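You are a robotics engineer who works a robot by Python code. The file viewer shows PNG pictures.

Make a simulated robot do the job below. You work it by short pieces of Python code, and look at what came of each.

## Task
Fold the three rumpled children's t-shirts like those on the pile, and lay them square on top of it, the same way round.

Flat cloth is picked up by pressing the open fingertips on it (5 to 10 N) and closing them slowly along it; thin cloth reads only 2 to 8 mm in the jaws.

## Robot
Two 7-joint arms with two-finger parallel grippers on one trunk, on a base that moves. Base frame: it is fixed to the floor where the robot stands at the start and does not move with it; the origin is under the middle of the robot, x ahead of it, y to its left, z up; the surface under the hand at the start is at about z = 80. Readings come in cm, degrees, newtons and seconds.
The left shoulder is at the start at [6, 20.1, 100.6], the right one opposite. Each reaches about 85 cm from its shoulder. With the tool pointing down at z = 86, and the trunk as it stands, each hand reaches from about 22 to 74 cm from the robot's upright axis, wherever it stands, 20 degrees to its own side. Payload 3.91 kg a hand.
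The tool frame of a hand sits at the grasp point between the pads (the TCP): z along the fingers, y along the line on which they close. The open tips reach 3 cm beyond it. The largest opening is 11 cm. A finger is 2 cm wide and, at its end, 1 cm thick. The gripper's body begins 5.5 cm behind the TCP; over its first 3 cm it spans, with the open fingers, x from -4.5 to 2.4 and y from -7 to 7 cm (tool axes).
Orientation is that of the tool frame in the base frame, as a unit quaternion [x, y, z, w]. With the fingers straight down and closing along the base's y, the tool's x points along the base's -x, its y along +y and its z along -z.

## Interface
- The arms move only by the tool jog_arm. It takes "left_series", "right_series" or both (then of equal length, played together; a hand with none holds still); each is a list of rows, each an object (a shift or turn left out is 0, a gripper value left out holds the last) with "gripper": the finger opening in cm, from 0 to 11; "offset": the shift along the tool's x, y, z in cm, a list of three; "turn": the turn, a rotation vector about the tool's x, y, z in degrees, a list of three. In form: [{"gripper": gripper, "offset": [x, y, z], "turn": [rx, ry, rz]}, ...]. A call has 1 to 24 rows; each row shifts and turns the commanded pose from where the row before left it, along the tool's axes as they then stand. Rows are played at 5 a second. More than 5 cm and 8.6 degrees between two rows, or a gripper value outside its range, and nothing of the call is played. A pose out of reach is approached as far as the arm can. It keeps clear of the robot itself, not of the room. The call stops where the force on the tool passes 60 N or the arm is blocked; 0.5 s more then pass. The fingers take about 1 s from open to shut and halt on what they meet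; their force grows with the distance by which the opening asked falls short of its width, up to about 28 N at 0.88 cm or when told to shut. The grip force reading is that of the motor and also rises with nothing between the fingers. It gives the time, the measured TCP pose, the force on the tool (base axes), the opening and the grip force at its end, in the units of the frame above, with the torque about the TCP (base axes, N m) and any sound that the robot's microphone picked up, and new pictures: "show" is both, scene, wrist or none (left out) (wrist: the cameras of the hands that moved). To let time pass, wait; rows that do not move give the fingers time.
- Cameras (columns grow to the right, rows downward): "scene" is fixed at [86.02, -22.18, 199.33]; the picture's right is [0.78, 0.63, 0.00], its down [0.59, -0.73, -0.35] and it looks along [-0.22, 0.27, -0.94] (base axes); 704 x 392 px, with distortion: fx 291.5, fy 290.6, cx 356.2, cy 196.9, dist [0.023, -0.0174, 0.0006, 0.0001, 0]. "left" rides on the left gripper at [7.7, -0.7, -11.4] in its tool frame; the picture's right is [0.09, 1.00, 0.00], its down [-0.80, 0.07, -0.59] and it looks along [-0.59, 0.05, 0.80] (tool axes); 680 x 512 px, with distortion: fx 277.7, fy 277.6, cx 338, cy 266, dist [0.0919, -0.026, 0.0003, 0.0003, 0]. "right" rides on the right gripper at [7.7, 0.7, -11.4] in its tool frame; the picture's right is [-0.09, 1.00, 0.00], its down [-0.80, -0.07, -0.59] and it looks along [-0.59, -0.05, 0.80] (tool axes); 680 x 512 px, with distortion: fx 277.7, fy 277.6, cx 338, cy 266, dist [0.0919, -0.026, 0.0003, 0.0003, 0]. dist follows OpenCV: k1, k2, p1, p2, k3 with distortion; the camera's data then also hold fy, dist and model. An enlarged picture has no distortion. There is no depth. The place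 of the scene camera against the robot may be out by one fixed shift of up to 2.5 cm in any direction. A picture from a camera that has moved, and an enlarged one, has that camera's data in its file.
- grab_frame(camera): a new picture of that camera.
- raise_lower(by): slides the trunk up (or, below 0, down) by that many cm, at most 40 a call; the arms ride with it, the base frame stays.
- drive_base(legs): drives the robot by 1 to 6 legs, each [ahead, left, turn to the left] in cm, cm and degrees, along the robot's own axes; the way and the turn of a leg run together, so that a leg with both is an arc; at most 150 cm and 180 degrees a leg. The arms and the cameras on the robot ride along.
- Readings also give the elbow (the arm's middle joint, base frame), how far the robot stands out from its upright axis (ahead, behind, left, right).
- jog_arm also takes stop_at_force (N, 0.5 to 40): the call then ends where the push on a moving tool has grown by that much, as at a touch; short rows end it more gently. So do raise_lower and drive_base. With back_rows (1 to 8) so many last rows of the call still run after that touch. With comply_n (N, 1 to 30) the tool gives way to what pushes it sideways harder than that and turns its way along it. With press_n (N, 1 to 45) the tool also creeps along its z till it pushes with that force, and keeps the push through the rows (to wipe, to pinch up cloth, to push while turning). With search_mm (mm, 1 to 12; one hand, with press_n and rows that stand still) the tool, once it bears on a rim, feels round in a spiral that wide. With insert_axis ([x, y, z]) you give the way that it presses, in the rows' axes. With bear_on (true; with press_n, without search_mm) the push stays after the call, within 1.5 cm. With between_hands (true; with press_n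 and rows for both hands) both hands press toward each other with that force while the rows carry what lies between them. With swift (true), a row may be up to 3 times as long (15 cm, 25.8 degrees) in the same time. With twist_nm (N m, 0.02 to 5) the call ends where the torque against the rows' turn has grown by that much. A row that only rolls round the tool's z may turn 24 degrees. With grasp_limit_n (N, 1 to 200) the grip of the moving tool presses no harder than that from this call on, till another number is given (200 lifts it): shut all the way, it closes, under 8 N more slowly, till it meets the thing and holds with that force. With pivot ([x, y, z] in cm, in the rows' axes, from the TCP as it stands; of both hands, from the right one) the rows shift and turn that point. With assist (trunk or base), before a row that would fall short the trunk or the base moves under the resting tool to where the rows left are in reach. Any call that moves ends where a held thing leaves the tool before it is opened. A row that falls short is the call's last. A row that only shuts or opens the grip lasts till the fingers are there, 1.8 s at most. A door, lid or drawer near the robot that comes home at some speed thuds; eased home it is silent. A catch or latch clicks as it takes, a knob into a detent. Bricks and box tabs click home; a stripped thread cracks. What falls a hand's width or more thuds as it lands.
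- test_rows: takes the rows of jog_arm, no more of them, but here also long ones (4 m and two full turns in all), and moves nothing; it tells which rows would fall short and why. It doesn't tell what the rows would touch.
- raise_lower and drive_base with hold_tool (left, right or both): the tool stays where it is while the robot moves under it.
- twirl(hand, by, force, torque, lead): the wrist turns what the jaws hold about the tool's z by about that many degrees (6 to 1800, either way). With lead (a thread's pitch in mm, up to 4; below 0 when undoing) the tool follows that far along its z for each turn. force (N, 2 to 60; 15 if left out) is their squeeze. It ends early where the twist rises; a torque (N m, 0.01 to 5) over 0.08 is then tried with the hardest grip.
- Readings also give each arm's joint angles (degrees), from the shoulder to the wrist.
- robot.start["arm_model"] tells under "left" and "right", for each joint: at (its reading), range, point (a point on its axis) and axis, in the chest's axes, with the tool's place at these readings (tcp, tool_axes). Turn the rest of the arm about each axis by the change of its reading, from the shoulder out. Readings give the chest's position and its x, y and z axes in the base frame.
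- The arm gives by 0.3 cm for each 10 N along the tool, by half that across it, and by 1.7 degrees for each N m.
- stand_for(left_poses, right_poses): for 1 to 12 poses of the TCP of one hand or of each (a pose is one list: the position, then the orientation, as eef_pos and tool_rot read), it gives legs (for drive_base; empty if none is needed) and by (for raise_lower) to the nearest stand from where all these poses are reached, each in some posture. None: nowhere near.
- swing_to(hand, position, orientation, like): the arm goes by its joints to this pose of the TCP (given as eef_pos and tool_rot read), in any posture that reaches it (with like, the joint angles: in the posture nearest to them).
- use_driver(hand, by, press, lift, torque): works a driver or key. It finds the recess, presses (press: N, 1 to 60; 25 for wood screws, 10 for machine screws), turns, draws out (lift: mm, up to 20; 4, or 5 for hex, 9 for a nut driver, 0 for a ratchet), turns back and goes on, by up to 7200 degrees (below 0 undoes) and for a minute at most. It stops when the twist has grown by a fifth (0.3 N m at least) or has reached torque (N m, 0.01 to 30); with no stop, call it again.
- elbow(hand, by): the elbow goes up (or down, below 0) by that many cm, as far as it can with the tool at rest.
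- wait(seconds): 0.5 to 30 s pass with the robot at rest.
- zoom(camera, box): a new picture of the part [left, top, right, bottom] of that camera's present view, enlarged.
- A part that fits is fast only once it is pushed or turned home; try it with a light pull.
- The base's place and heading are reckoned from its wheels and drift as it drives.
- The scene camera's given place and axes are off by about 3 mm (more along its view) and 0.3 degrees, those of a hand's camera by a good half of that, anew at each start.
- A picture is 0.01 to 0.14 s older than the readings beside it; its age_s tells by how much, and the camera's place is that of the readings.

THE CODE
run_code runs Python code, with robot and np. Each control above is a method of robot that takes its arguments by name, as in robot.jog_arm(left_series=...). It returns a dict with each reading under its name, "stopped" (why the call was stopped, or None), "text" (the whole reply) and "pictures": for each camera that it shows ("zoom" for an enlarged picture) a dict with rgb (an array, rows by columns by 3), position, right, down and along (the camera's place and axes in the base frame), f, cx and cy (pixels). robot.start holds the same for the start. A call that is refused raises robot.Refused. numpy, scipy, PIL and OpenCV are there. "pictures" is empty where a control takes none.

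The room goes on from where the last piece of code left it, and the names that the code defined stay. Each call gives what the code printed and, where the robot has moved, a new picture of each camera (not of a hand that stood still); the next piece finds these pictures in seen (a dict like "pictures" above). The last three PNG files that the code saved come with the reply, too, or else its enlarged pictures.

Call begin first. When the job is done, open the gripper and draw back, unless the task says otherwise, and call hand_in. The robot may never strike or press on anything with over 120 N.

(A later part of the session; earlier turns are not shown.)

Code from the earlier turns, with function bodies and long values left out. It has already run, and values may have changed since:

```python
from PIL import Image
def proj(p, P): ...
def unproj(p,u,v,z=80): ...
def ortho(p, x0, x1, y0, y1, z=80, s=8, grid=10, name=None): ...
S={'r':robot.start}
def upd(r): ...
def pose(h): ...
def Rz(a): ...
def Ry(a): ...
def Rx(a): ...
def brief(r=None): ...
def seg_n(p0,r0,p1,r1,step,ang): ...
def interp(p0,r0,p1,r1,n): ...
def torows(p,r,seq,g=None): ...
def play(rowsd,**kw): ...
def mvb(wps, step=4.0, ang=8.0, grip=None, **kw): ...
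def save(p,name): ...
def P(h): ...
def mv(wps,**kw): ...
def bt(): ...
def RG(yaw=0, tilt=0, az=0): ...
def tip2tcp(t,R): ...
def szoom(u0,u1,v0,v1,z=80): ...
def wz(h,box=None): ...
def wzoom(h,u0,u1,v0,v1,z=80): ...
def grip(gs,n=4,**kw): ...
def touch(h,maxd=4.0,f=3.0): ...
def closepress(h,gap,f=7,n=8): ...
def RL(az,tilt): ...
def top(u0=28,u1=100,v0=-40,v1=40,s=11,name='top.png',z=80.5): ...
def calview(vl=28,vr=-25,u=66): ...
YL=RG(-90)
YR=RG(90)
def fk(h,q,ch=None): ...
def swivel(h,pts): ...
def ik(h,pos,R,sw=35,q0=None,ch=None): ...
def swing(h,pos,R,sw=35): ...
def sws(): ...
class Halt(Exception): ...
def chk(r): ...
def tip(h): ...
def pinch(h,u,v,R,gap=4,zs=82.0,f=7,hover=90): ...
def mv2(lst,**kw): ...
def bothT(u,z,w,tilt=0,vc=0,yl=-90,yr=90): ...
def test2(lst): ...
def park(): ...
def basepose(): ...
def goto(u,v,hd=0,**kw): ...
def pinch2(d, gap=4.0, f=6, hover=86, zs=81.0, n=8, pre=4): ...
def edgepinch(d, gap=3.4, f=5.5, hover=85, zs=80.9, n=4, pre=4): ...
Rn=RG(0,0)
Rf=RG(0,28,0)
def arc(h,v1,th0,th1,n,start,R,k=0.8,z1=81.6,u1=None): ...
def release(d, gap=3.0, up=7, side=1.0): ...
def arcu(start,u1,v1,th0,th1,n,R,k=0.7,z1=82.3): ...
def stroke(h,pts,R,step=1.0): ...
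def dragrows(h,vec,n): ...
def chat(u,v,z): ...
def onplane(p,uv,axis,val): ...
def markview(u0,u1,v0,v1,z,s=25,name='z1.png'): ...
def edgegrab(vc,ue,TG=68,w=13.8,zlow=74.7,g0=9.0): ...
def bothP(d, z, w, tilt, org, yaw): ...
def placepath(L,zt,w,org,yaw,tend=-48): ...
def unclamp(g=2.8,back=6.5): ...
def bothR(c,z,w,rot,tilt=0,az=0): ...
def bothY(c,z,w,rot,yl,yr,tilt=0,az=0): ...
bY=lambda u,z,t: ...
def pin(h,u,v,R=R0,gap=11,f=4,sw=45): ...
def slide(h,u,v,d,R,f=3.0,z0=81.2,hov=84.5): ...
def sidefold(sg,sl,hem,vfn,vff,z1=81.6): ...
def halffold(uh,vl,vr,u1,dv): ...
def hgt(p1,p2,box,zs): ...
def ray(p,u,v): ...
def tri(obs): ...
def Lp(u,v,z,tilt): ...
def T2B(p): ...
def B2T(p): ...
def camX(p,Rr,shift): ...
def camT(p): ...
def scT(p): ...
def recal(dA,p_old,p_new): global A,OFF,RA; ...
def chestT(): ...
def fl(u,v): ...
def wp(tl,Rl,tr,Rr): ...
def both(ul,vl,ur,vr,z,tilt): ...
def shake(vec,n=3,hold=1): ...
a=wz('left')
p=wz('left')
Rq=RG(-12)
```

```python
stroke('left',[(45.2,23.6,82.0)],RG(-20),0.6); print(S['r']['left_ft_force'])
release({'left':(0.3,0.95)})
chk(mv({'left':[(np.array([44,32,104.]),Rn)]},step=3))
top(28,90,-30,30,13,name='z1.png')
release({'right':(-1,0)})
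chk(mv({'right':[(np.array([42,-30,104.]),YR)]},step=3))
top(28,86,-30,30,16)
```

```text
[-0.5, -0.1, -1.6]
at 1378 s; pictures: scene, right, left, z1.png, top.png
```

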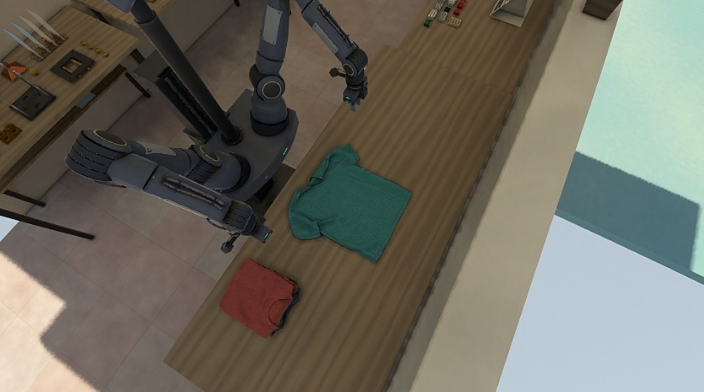

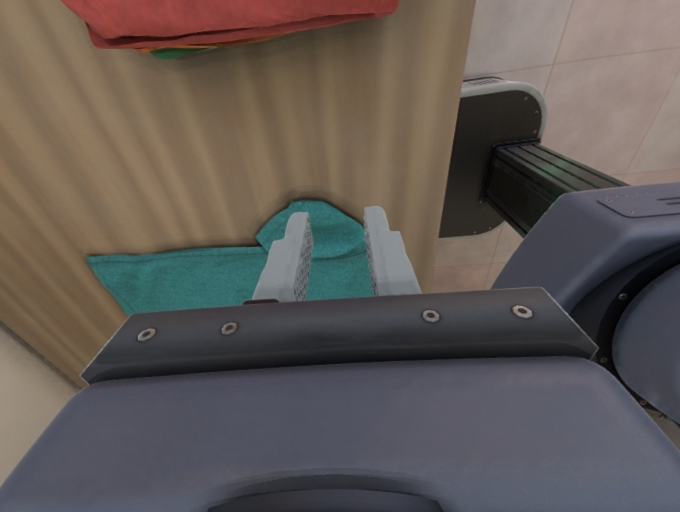

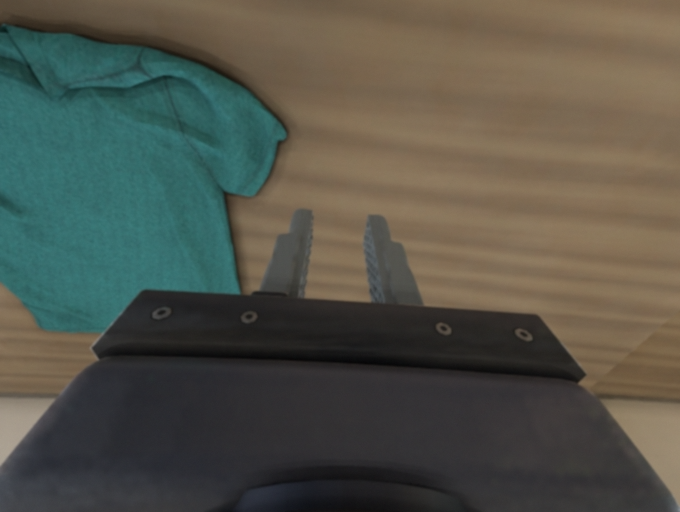

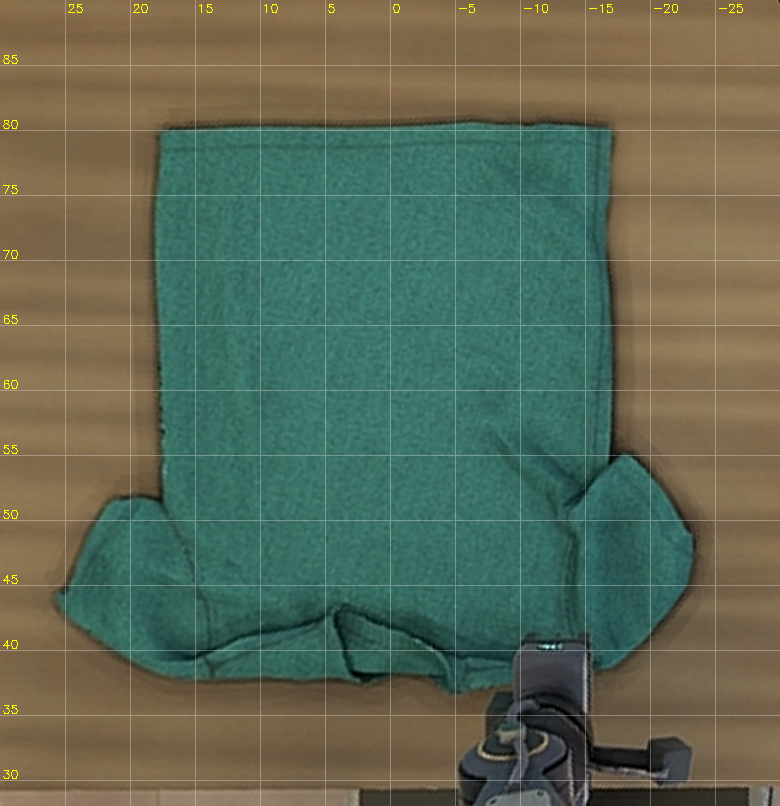

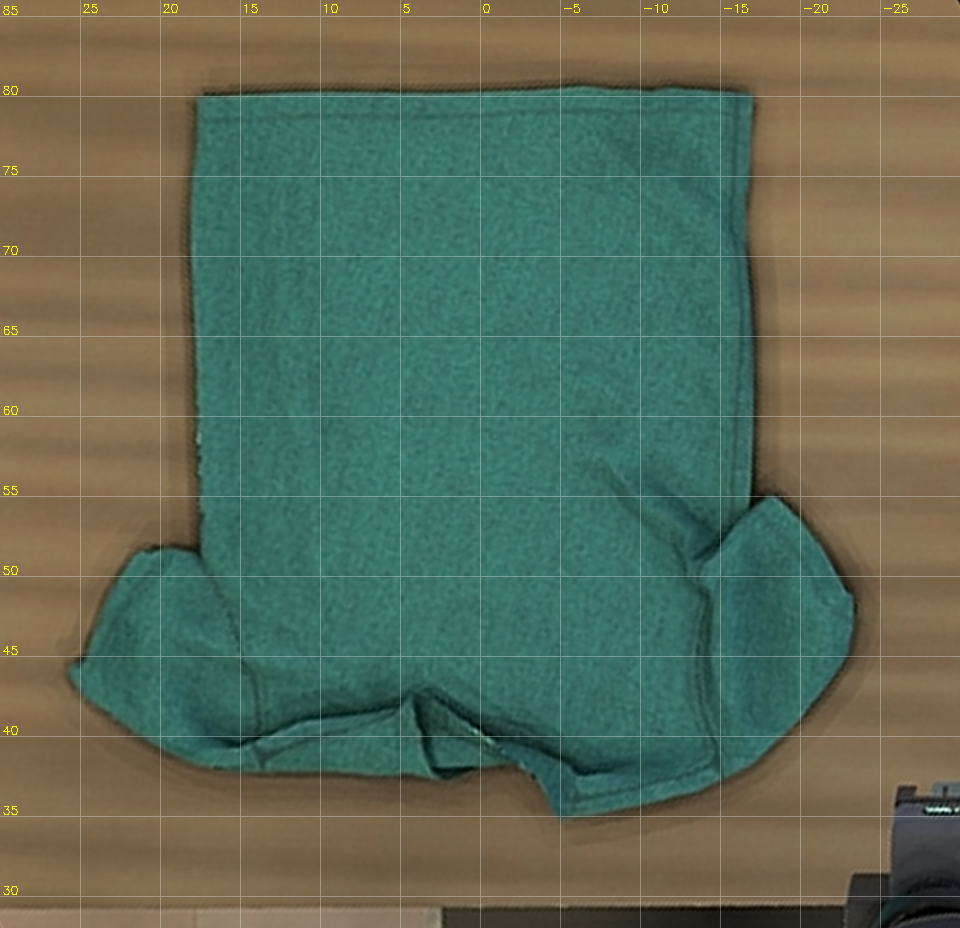

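```python
swing('left',tip2tcp([47,6,92],YL),YL,40)
chk(mv({'left':[(tip2tcp([47,5.5,85],YL),YL)]},grip=0,step=2))
stroke('left',[(46.5,5.2,81.2),(41,5.5,81.2),(37,6,81.3),(33,6,81.2),(32,6,85),(36,14,95)],YL,0.9)
chk(mv({'left':[(np.array([42,30,104.]),YL)]},step=3,grip=8))
Rv=RL(90,35)
swing('right',tip2tcp([48,-29,85],Rv),Rv,45); grip({'right':10},3)
save(wz('right',[150,60,530,345]),'z1.png')
top(28,86,-30,30,16)
```

```text
at 1396 s; pictures: scene, right, left, z1.png, top.png
```

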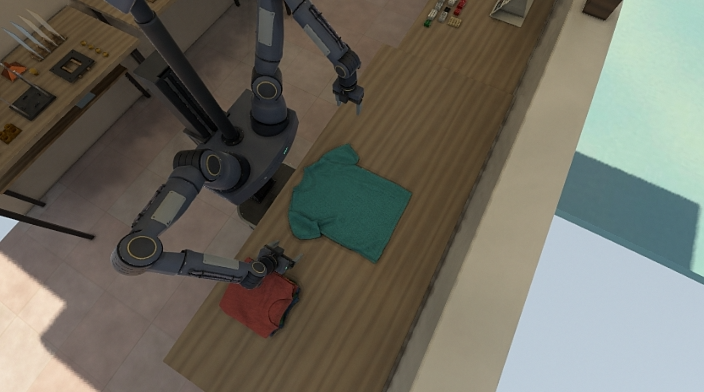

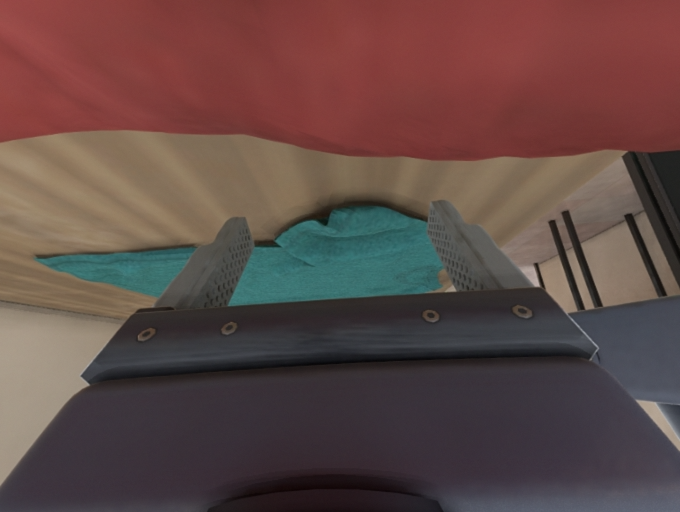

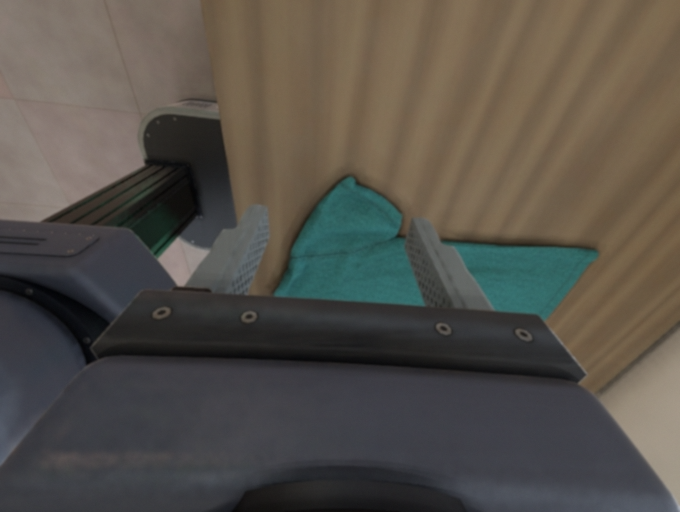

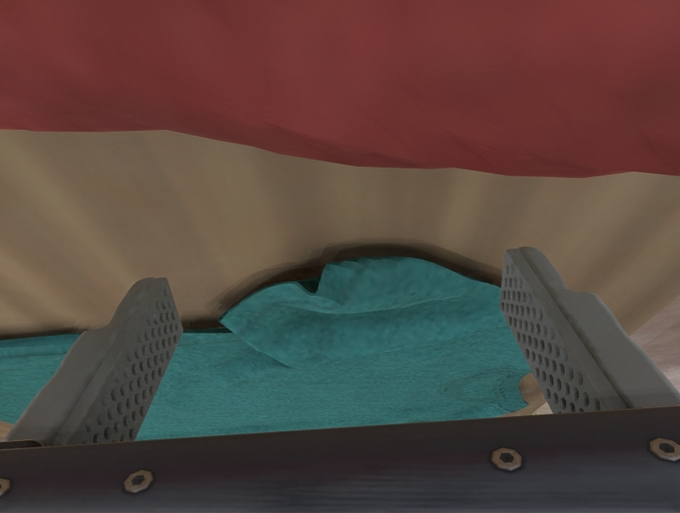

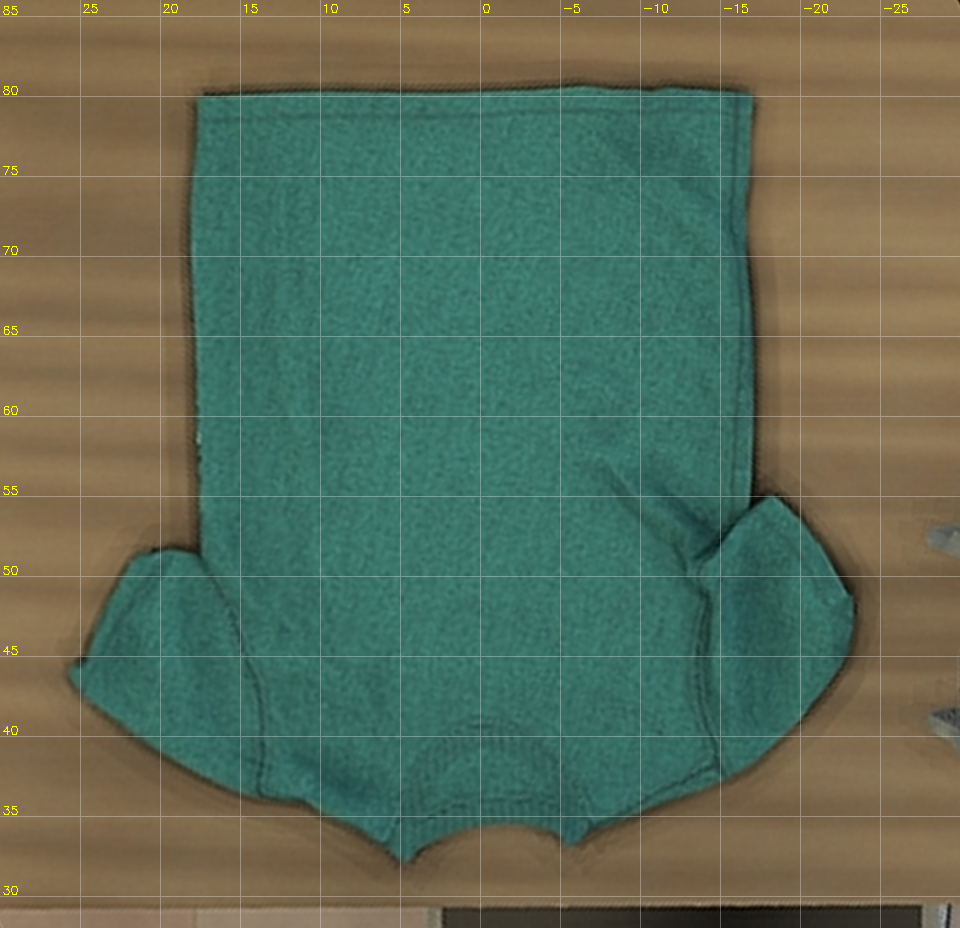

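```python
p,R=P('right'); chk(mv({'right':[(p+np.array([0,2,9]),None)]},step=2))
swing('right',tip2tcp([51,-20,94],YR),YR,35)
pin('left',52,3,YL,gap=11,f=5)
slide('right',51.0,-19.5,(-2.8,-3.0),YR,f=3.0,z0=81.4,hov=85)
chk(mv({'right':[(np.array([44,-26,102.]),YR)]},step=3,grip=8))
t=tip('left'); chk(mv({'left':[(tip2tcp([t[0],t[1],88],YL),YL),(np.array([42,30,104.]),YL)]},step=2.5))
top(28,86,-30,30,16)
```

```text
pin [52.31  2.95 80.26] [0.8, 0.3, 4.3]
slid to [ 48.08 -22.47  80.62] [0.2, -0.2, -0.8]
at 1417 s; pictures: scene, right, left, top.png
```

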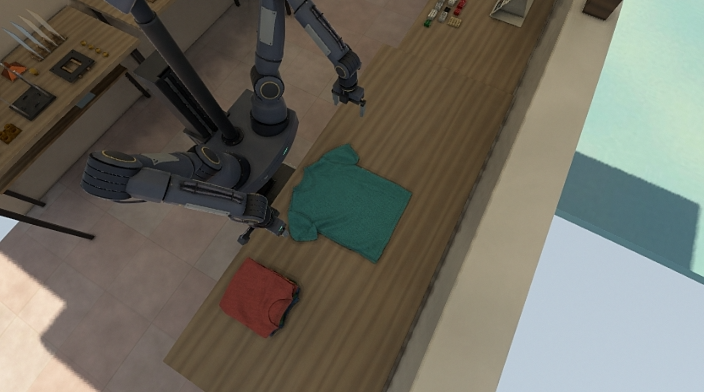

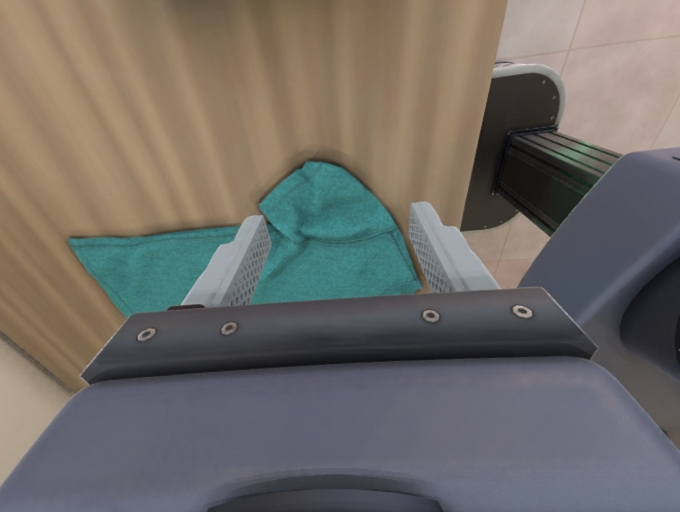

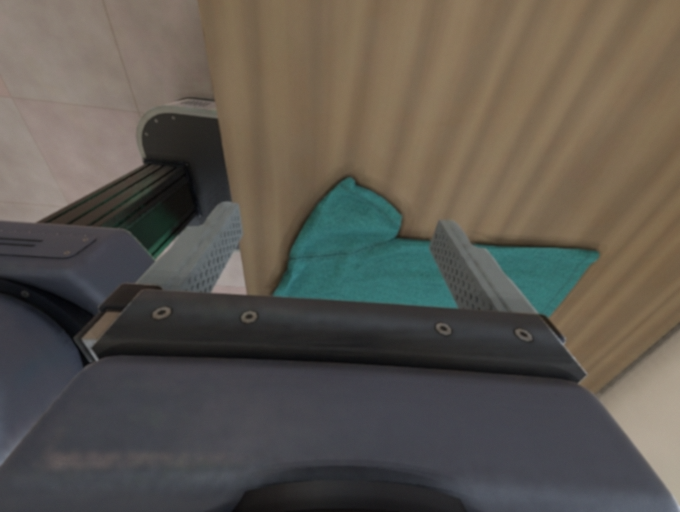

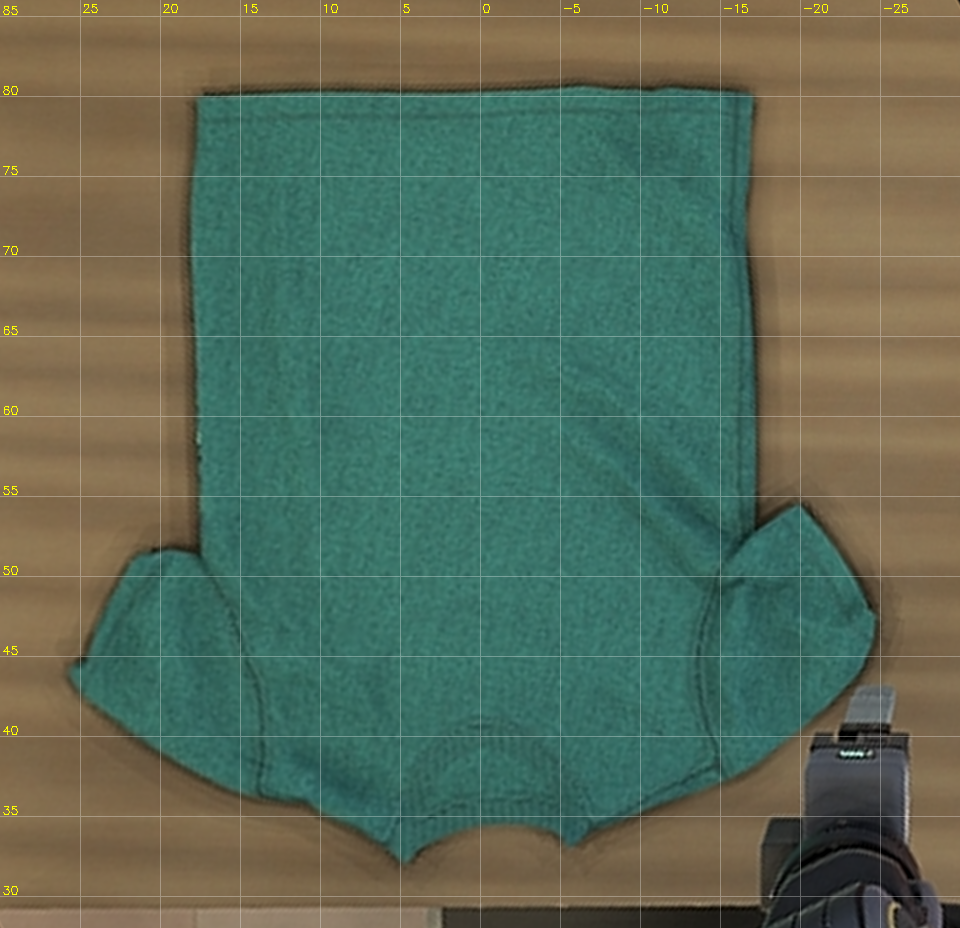

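```python
goto(14,0)
swing('left',tip2tcp([45,24,92],Rn),Rn,45)
swing('right',tip2tcp([78,17,92],Rf),Rf,45)
grip({'left':8,'right':8},3)
pl,pr=wz('left'),wz('right')
a=ortho(pl,34,56,10,32,z=80.5,s=26,grid=2); b=ortho(pr,66,88,6,28,z=80.5,s=26,grid=2)
Image.fromarray(np.hstack([a,b])).save('z1.png'); bt()
```

```text
base [1.369e+01 1.000e-02 6.000e-01]
left [45.  24.1 95. ] F [-0.1, 0.0, 1.1] gap 8.01 gf 0.0 J [47, 29, 49, 134, -64, 48, 51]
right [76.6 17.1 94.7] F [-0.4, 0.1, -0.1] gap 7.98 gf 0.0 J [-26, 82, 25, 47, -71, 58, 67]
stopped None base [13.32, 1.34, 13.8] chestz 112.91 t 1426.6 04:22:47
at 1427 s; pictures: scene, right, left, z1.png
```

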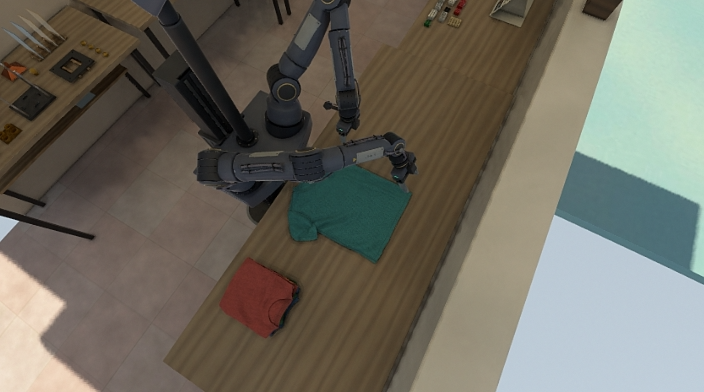

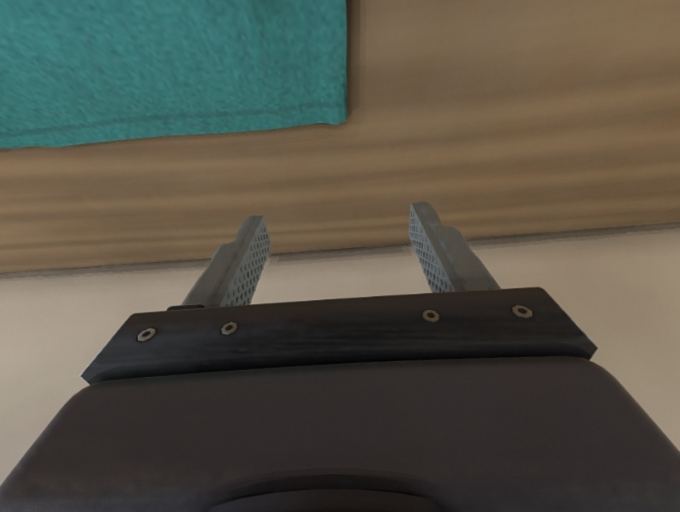

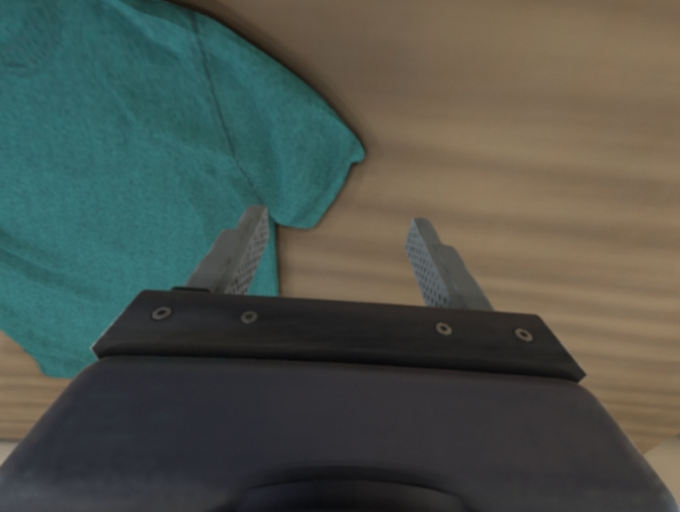

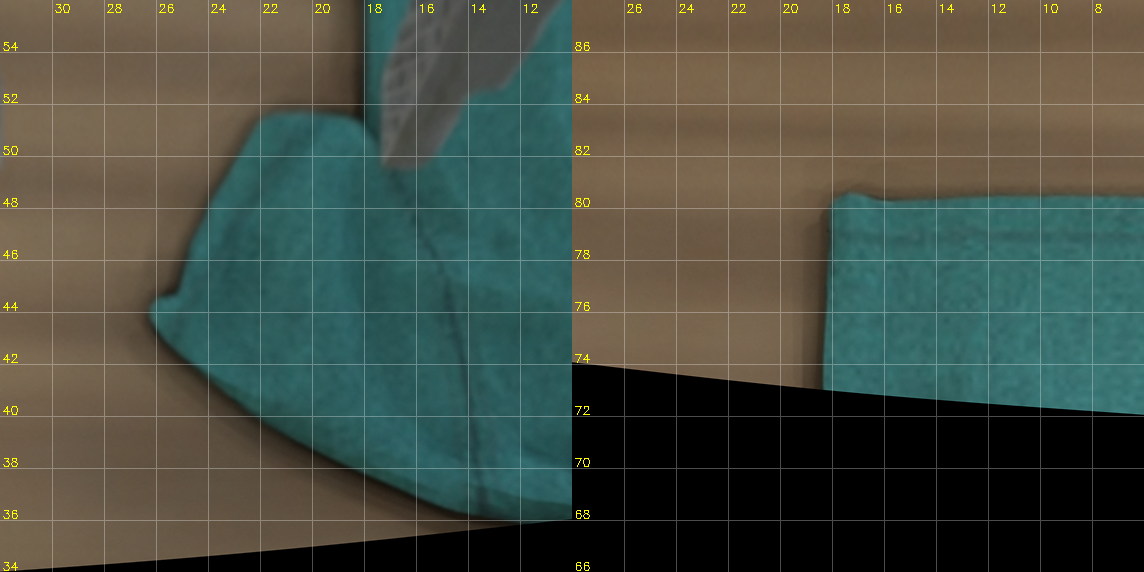

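```python
sidefold(1,(44.3,22.6),(78.4,15.5),9.7,10.3)
top(28,86,-30,30,16); bt()
```

```text
left tip [44.24 22.99 80.36] gap 0.37 gf 18.0 F [-0.5, 1.4, 6.4]
right tip [78.99 15.71 80.76] gap 0.24 gf 10.1 F [-0.5, 0.4, 4.5]
left [44.4 10.1 93.7] F [0.1, 0.7, -0.3] gap 0.37 gf 18.0 J [18, 47, 49, 131, -72, 56, 86]
right [77.3 10.5 88. ] F [0.0, 1.1, -0.6] gap 0.23 gf 9.3 J [-20, 80, 18, 58, -74, 46, 72]
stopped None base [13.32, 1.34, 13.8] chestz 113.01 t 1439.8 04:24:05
left [ 44.2  29.9 102.1] F [-0.4, -0.8, -0.6] gap 3.02 gf 0.0 J [84, 20, 82, 129, -48, 58, 27]
right [ 48.1 -31.8 102.2] F [-0.3, -0.6, -0.5] gap 2.95 gf 0.0 J [38, 10, 23, 121, -31, 49, 6]
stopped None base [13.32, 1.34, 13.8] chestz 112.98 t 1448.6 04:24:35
at 1449 s; pictures: scene, right, left, top.png
```

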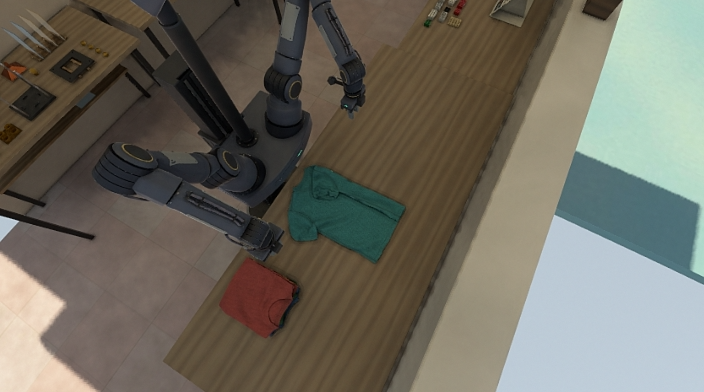

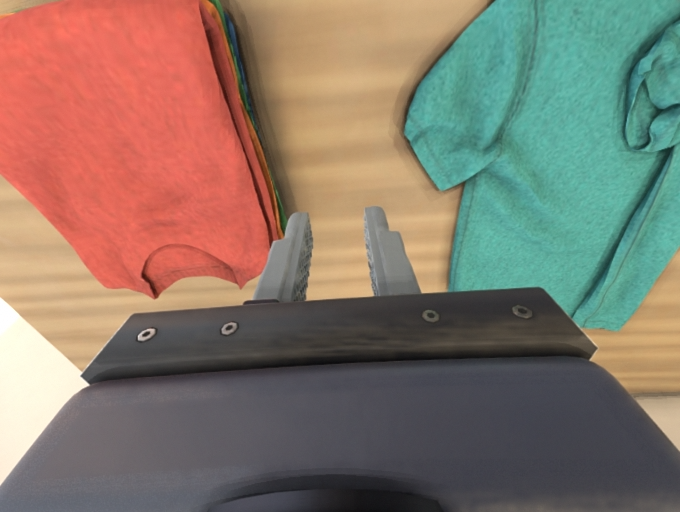

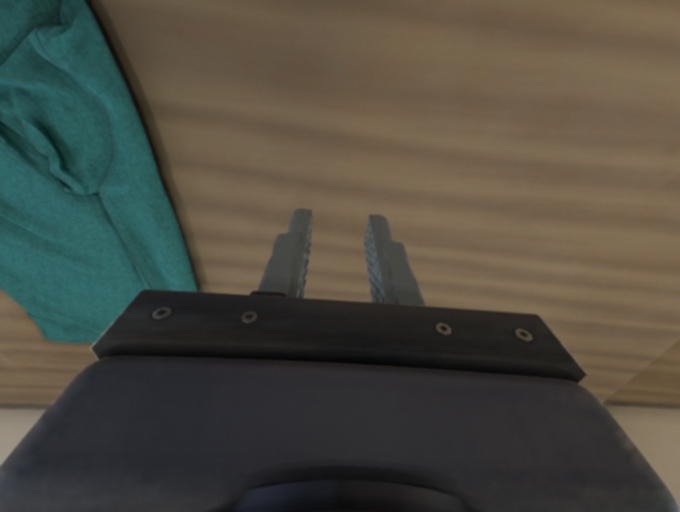

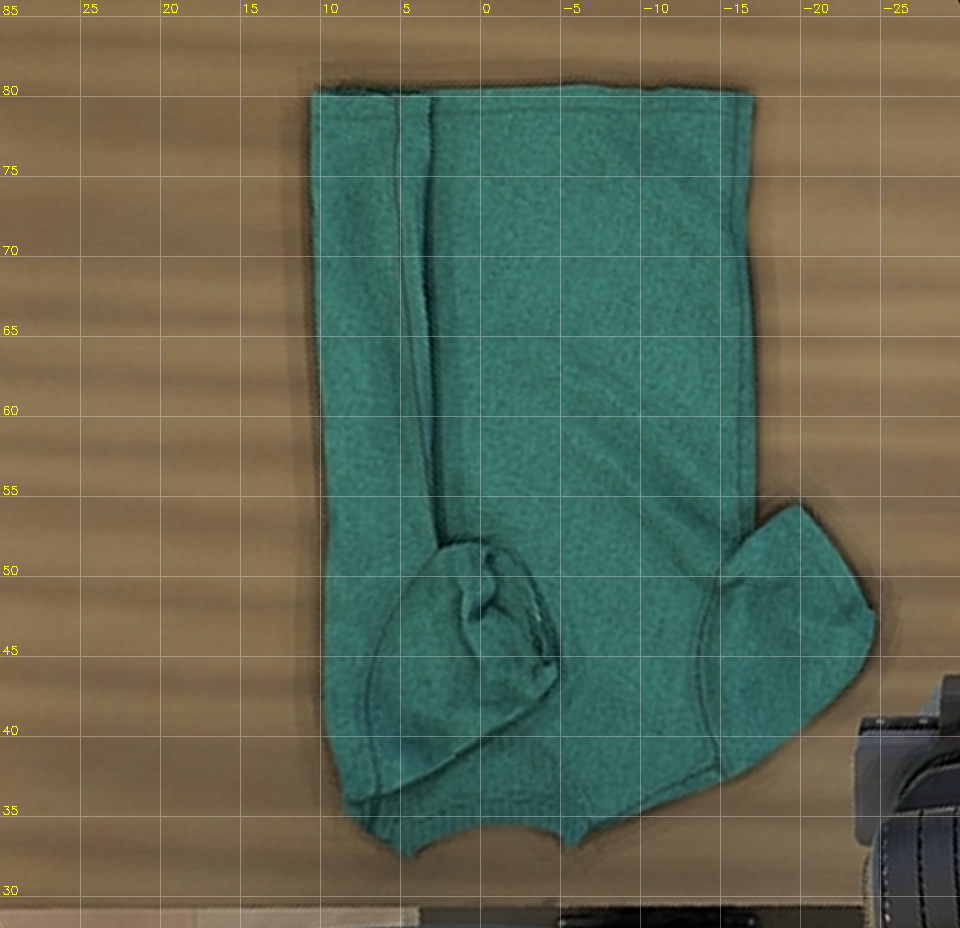

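```python
Rv=RL(90,15)
swing('right',tip2tcp([47,-7,88],Rv),Rv,45); grip({'right':11},3)
c1=wz('right'); save(wz('right',[200,90,480,300]),'z1.png')
ortho(c1,38,56,-8,10,z=81.5,s=36,grid=2,name='z2.png')
```

```text
at 1452 s; pictures: scene, right, z1.png, z2.png
```

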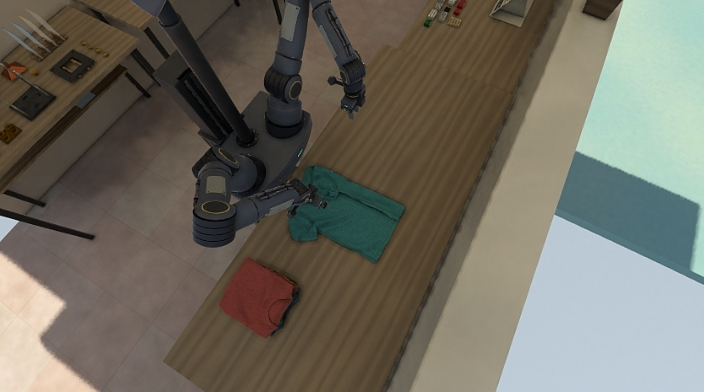

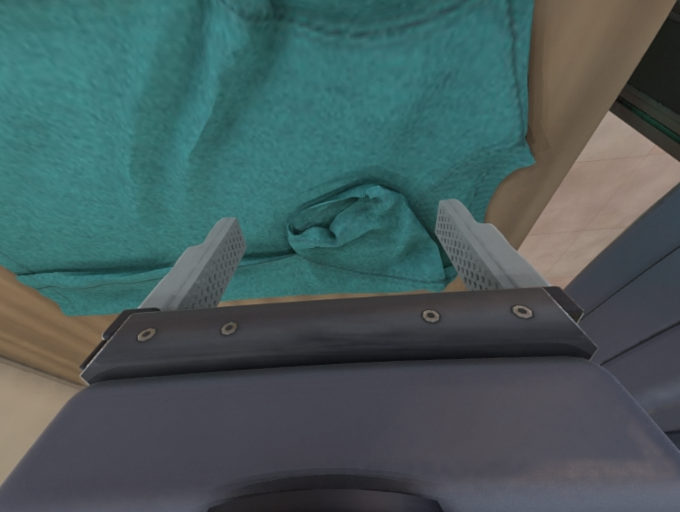

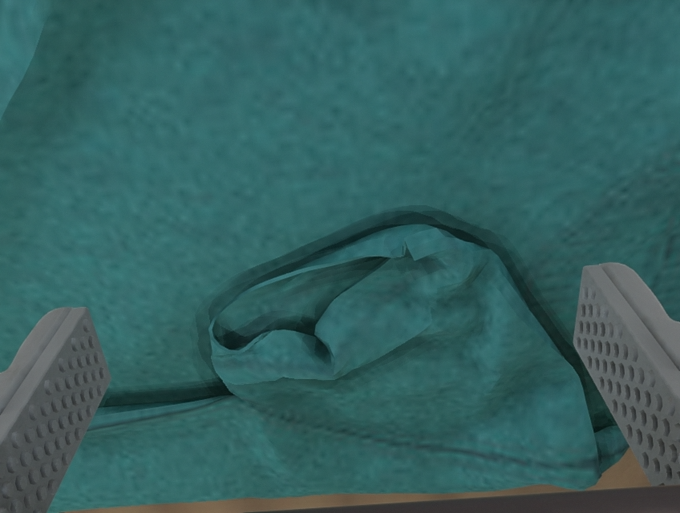

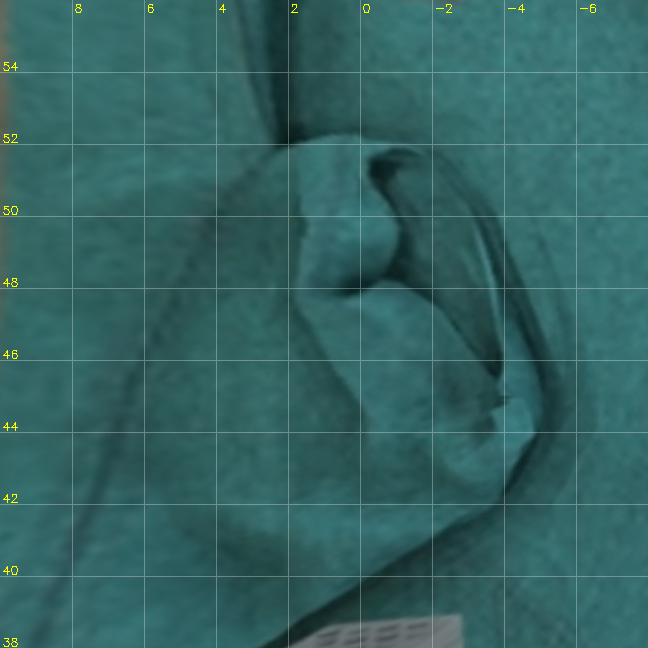

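```python
Rb=RG(90,28,90); Rp=RG(-90,28,-90)
chk(mv({'right':[(tip2tcp([47,-9,90],Rb),Rb)]},step=2.5,grip=0))
pin('left',46.5,8.2,Rp,gap=9,f=4)
stroke('right',[(46.5,0,86),(46.2,3.3,84)],Rb,1.5)
stroke('right',[(46.2,3.4,81.7),(47.3,0,81.6),(48.6,-3.5,81.5),(49.5,-6.5,81.6),(49.5,-7.5,85)],Rb,0.7)
Rv=RL(90,15)
chk(mv({'right':[(tip2tcp([47,-8,88],Rv),Rv)]},step=2.5,grip=11))
c1=wz('right'); save(wz('right',[200,90,480,300]),'z1.png')
ortho(c1,38,56,-8,10,z=81.5,s=36,grid=2,name='z2.png'); bt()
```

```text
pin [46.25  8.15 80.97] [0.8, 1.2, 4.0]
left [46.2  9.6 83.6] F [0.4, -0.2, 3.3] gap 9.04 gf 0.0 J [15, 54, 11, 127, -66, 1, -34]
right [47.  -8.6 90.8] F [-0.1, -0.1, -0.1] gap 11.01 gf 0.1 J [-36, 44, -31, 130, -127, -20, 52]
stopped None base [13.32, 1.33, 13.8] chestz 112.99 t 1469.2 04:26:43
at 1469 s; pictures: scene, right, left, z1.png, z2.png
```

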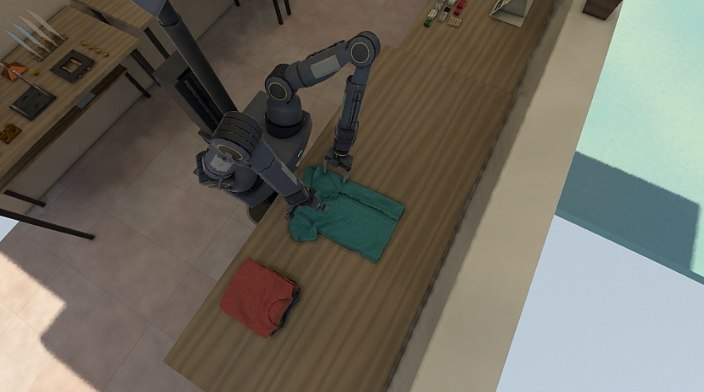

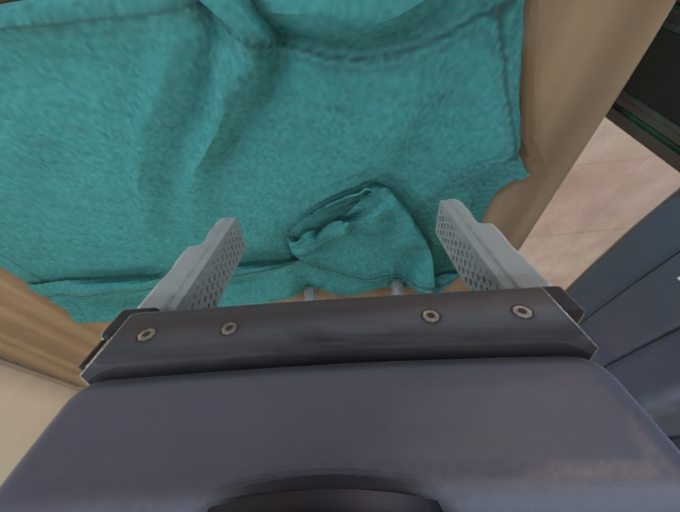

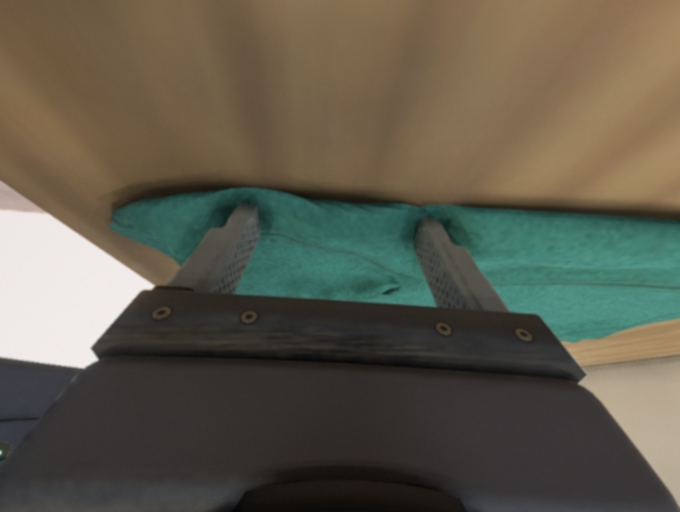

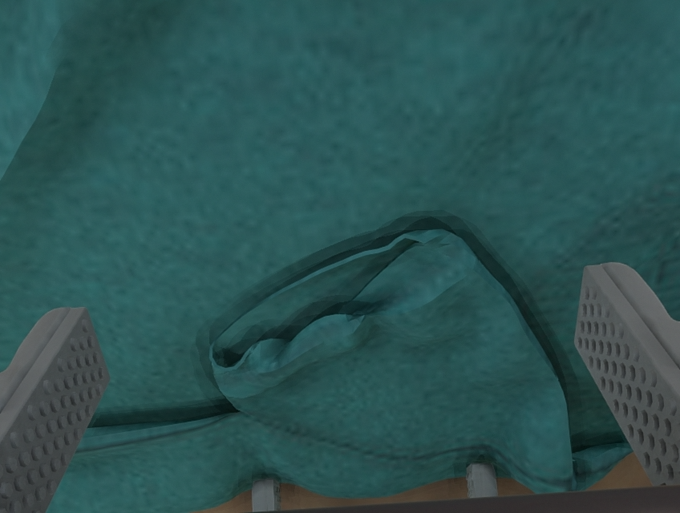

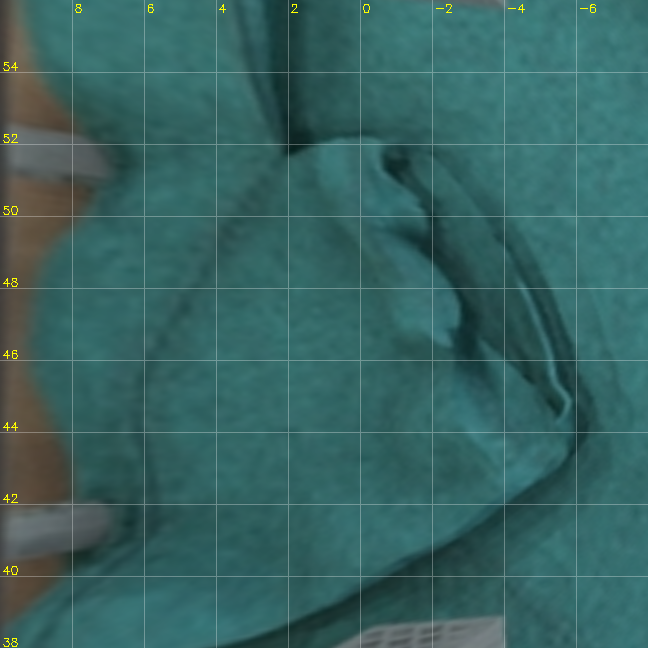

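```python
chk(mv({'right':[(tip2tcp([47,-2,86],Rb),Rb)]},step=2.5,grip=0))
stroke('right',[(48.2,2.8,84),(48.2,2.9,81.4),(49.6,0,81.3),(51.5,-3.5,81.3),(52.2,-5,81.5),(52,-5,85),(45,1.5,85),(44.8,1.5,81.4),(46.2,-2,81.3),(47.8,-6.5,81.3),(48,-7.5,85)],Rb,0.7)
chk(mv({'right':[(tip2tcp([47,-8,88],Rv),Rv)]},step=2.5,grip=11))
c1=wz('right'); save(wz('right',[200,90,480,300]),'z1.png')
ortho(c1,38,56,-8,10,z=81.5,s=36,grid=2,name='z2.png'); bt()
```

```text
left [46.3  9.5 83.6] F [-0.5, -0.6, 3.8] gap 9.06 gf 0.1 J [16, 54, 11, 127, -66, 2, -34]
right [46.9 -8.9 90.8] F [0.5, -0.3, 0.0] gap 10.99 gf 0.1 J [-35, 43, -29, 130, -129, -18, 53]
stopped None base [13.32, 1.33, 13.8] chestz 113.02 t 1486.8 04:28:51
at 1487 s; pictures: scene, z1.png, z2.png
```

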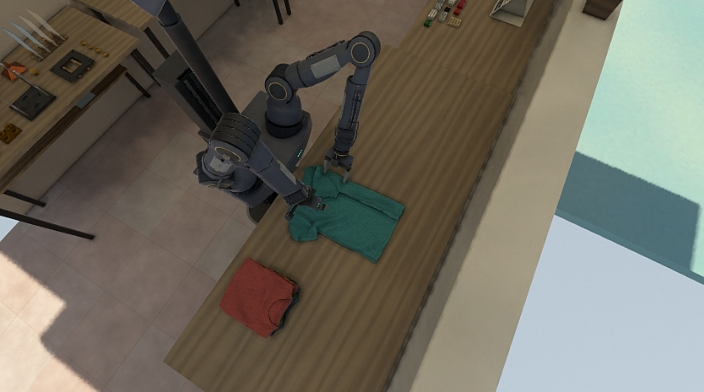

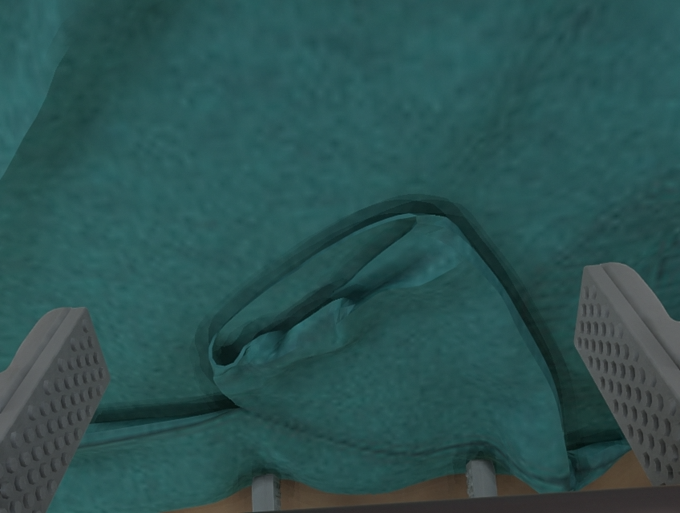

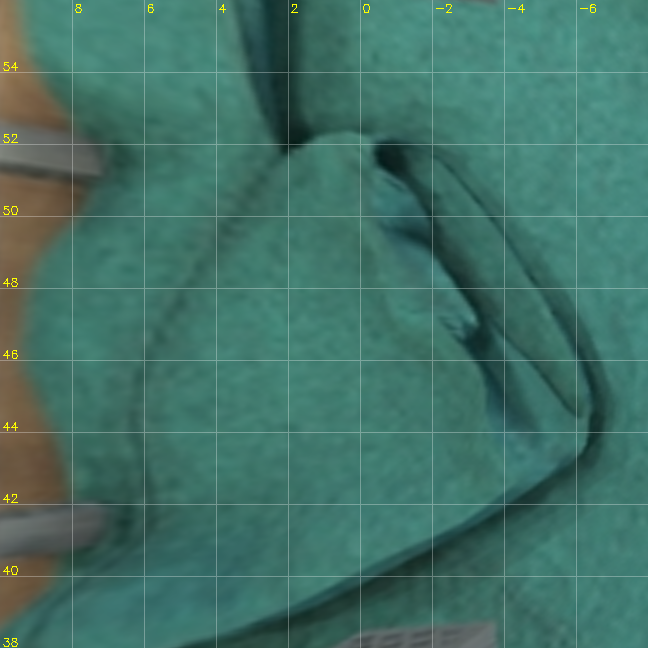

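```python
chk(mv({'right':[(tip2tcp([47,-2,86],Rb),Rb)]},step=2.5,grip=0))
slide('right',47.6,1.6,(3.0,-5.5),Rb,f=2.0,z0=81.3,hov=85)
chk(mv({'right':[(tip2tcp([47,-8,88],Rv),Rv)]},step=2.5,grip=11))
t=tip('left'); chk(mv({'left':[(tip2tcp([t[0],t[1]+1,87],Rp),Rp),(np.array([44,28,102.]),YL)]},step=2))
c1=wz('right'); save(wz('right',[200,90,480,300]),'z1.png')
chk(mv({'right':[(np.array([44,-26,102.]),YR)]},step=3))
top(28,86,-30,30,16); bt()
```

```text
slid to [50.61 -3.32 80.8 ] [-2.0, 0.7, 9.1]
left [ 43.9  28.1 101.9] F [0.7, -0.3, 0.7] gap 9.05 gf 0.0 J [53, 7, 47, 131, -35, 47, -73]
right [ 43.9 -26.1 101.9] F [0.6, -0.7, -0.4] gap 11.01 gf 0.1 J [-67, 41, -96, 132, -147, -47, 42]
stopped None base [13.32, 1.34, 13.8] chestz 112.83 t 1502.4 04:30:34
at 1502 s; pictures: scene, right, left, z1.png, top.png
```

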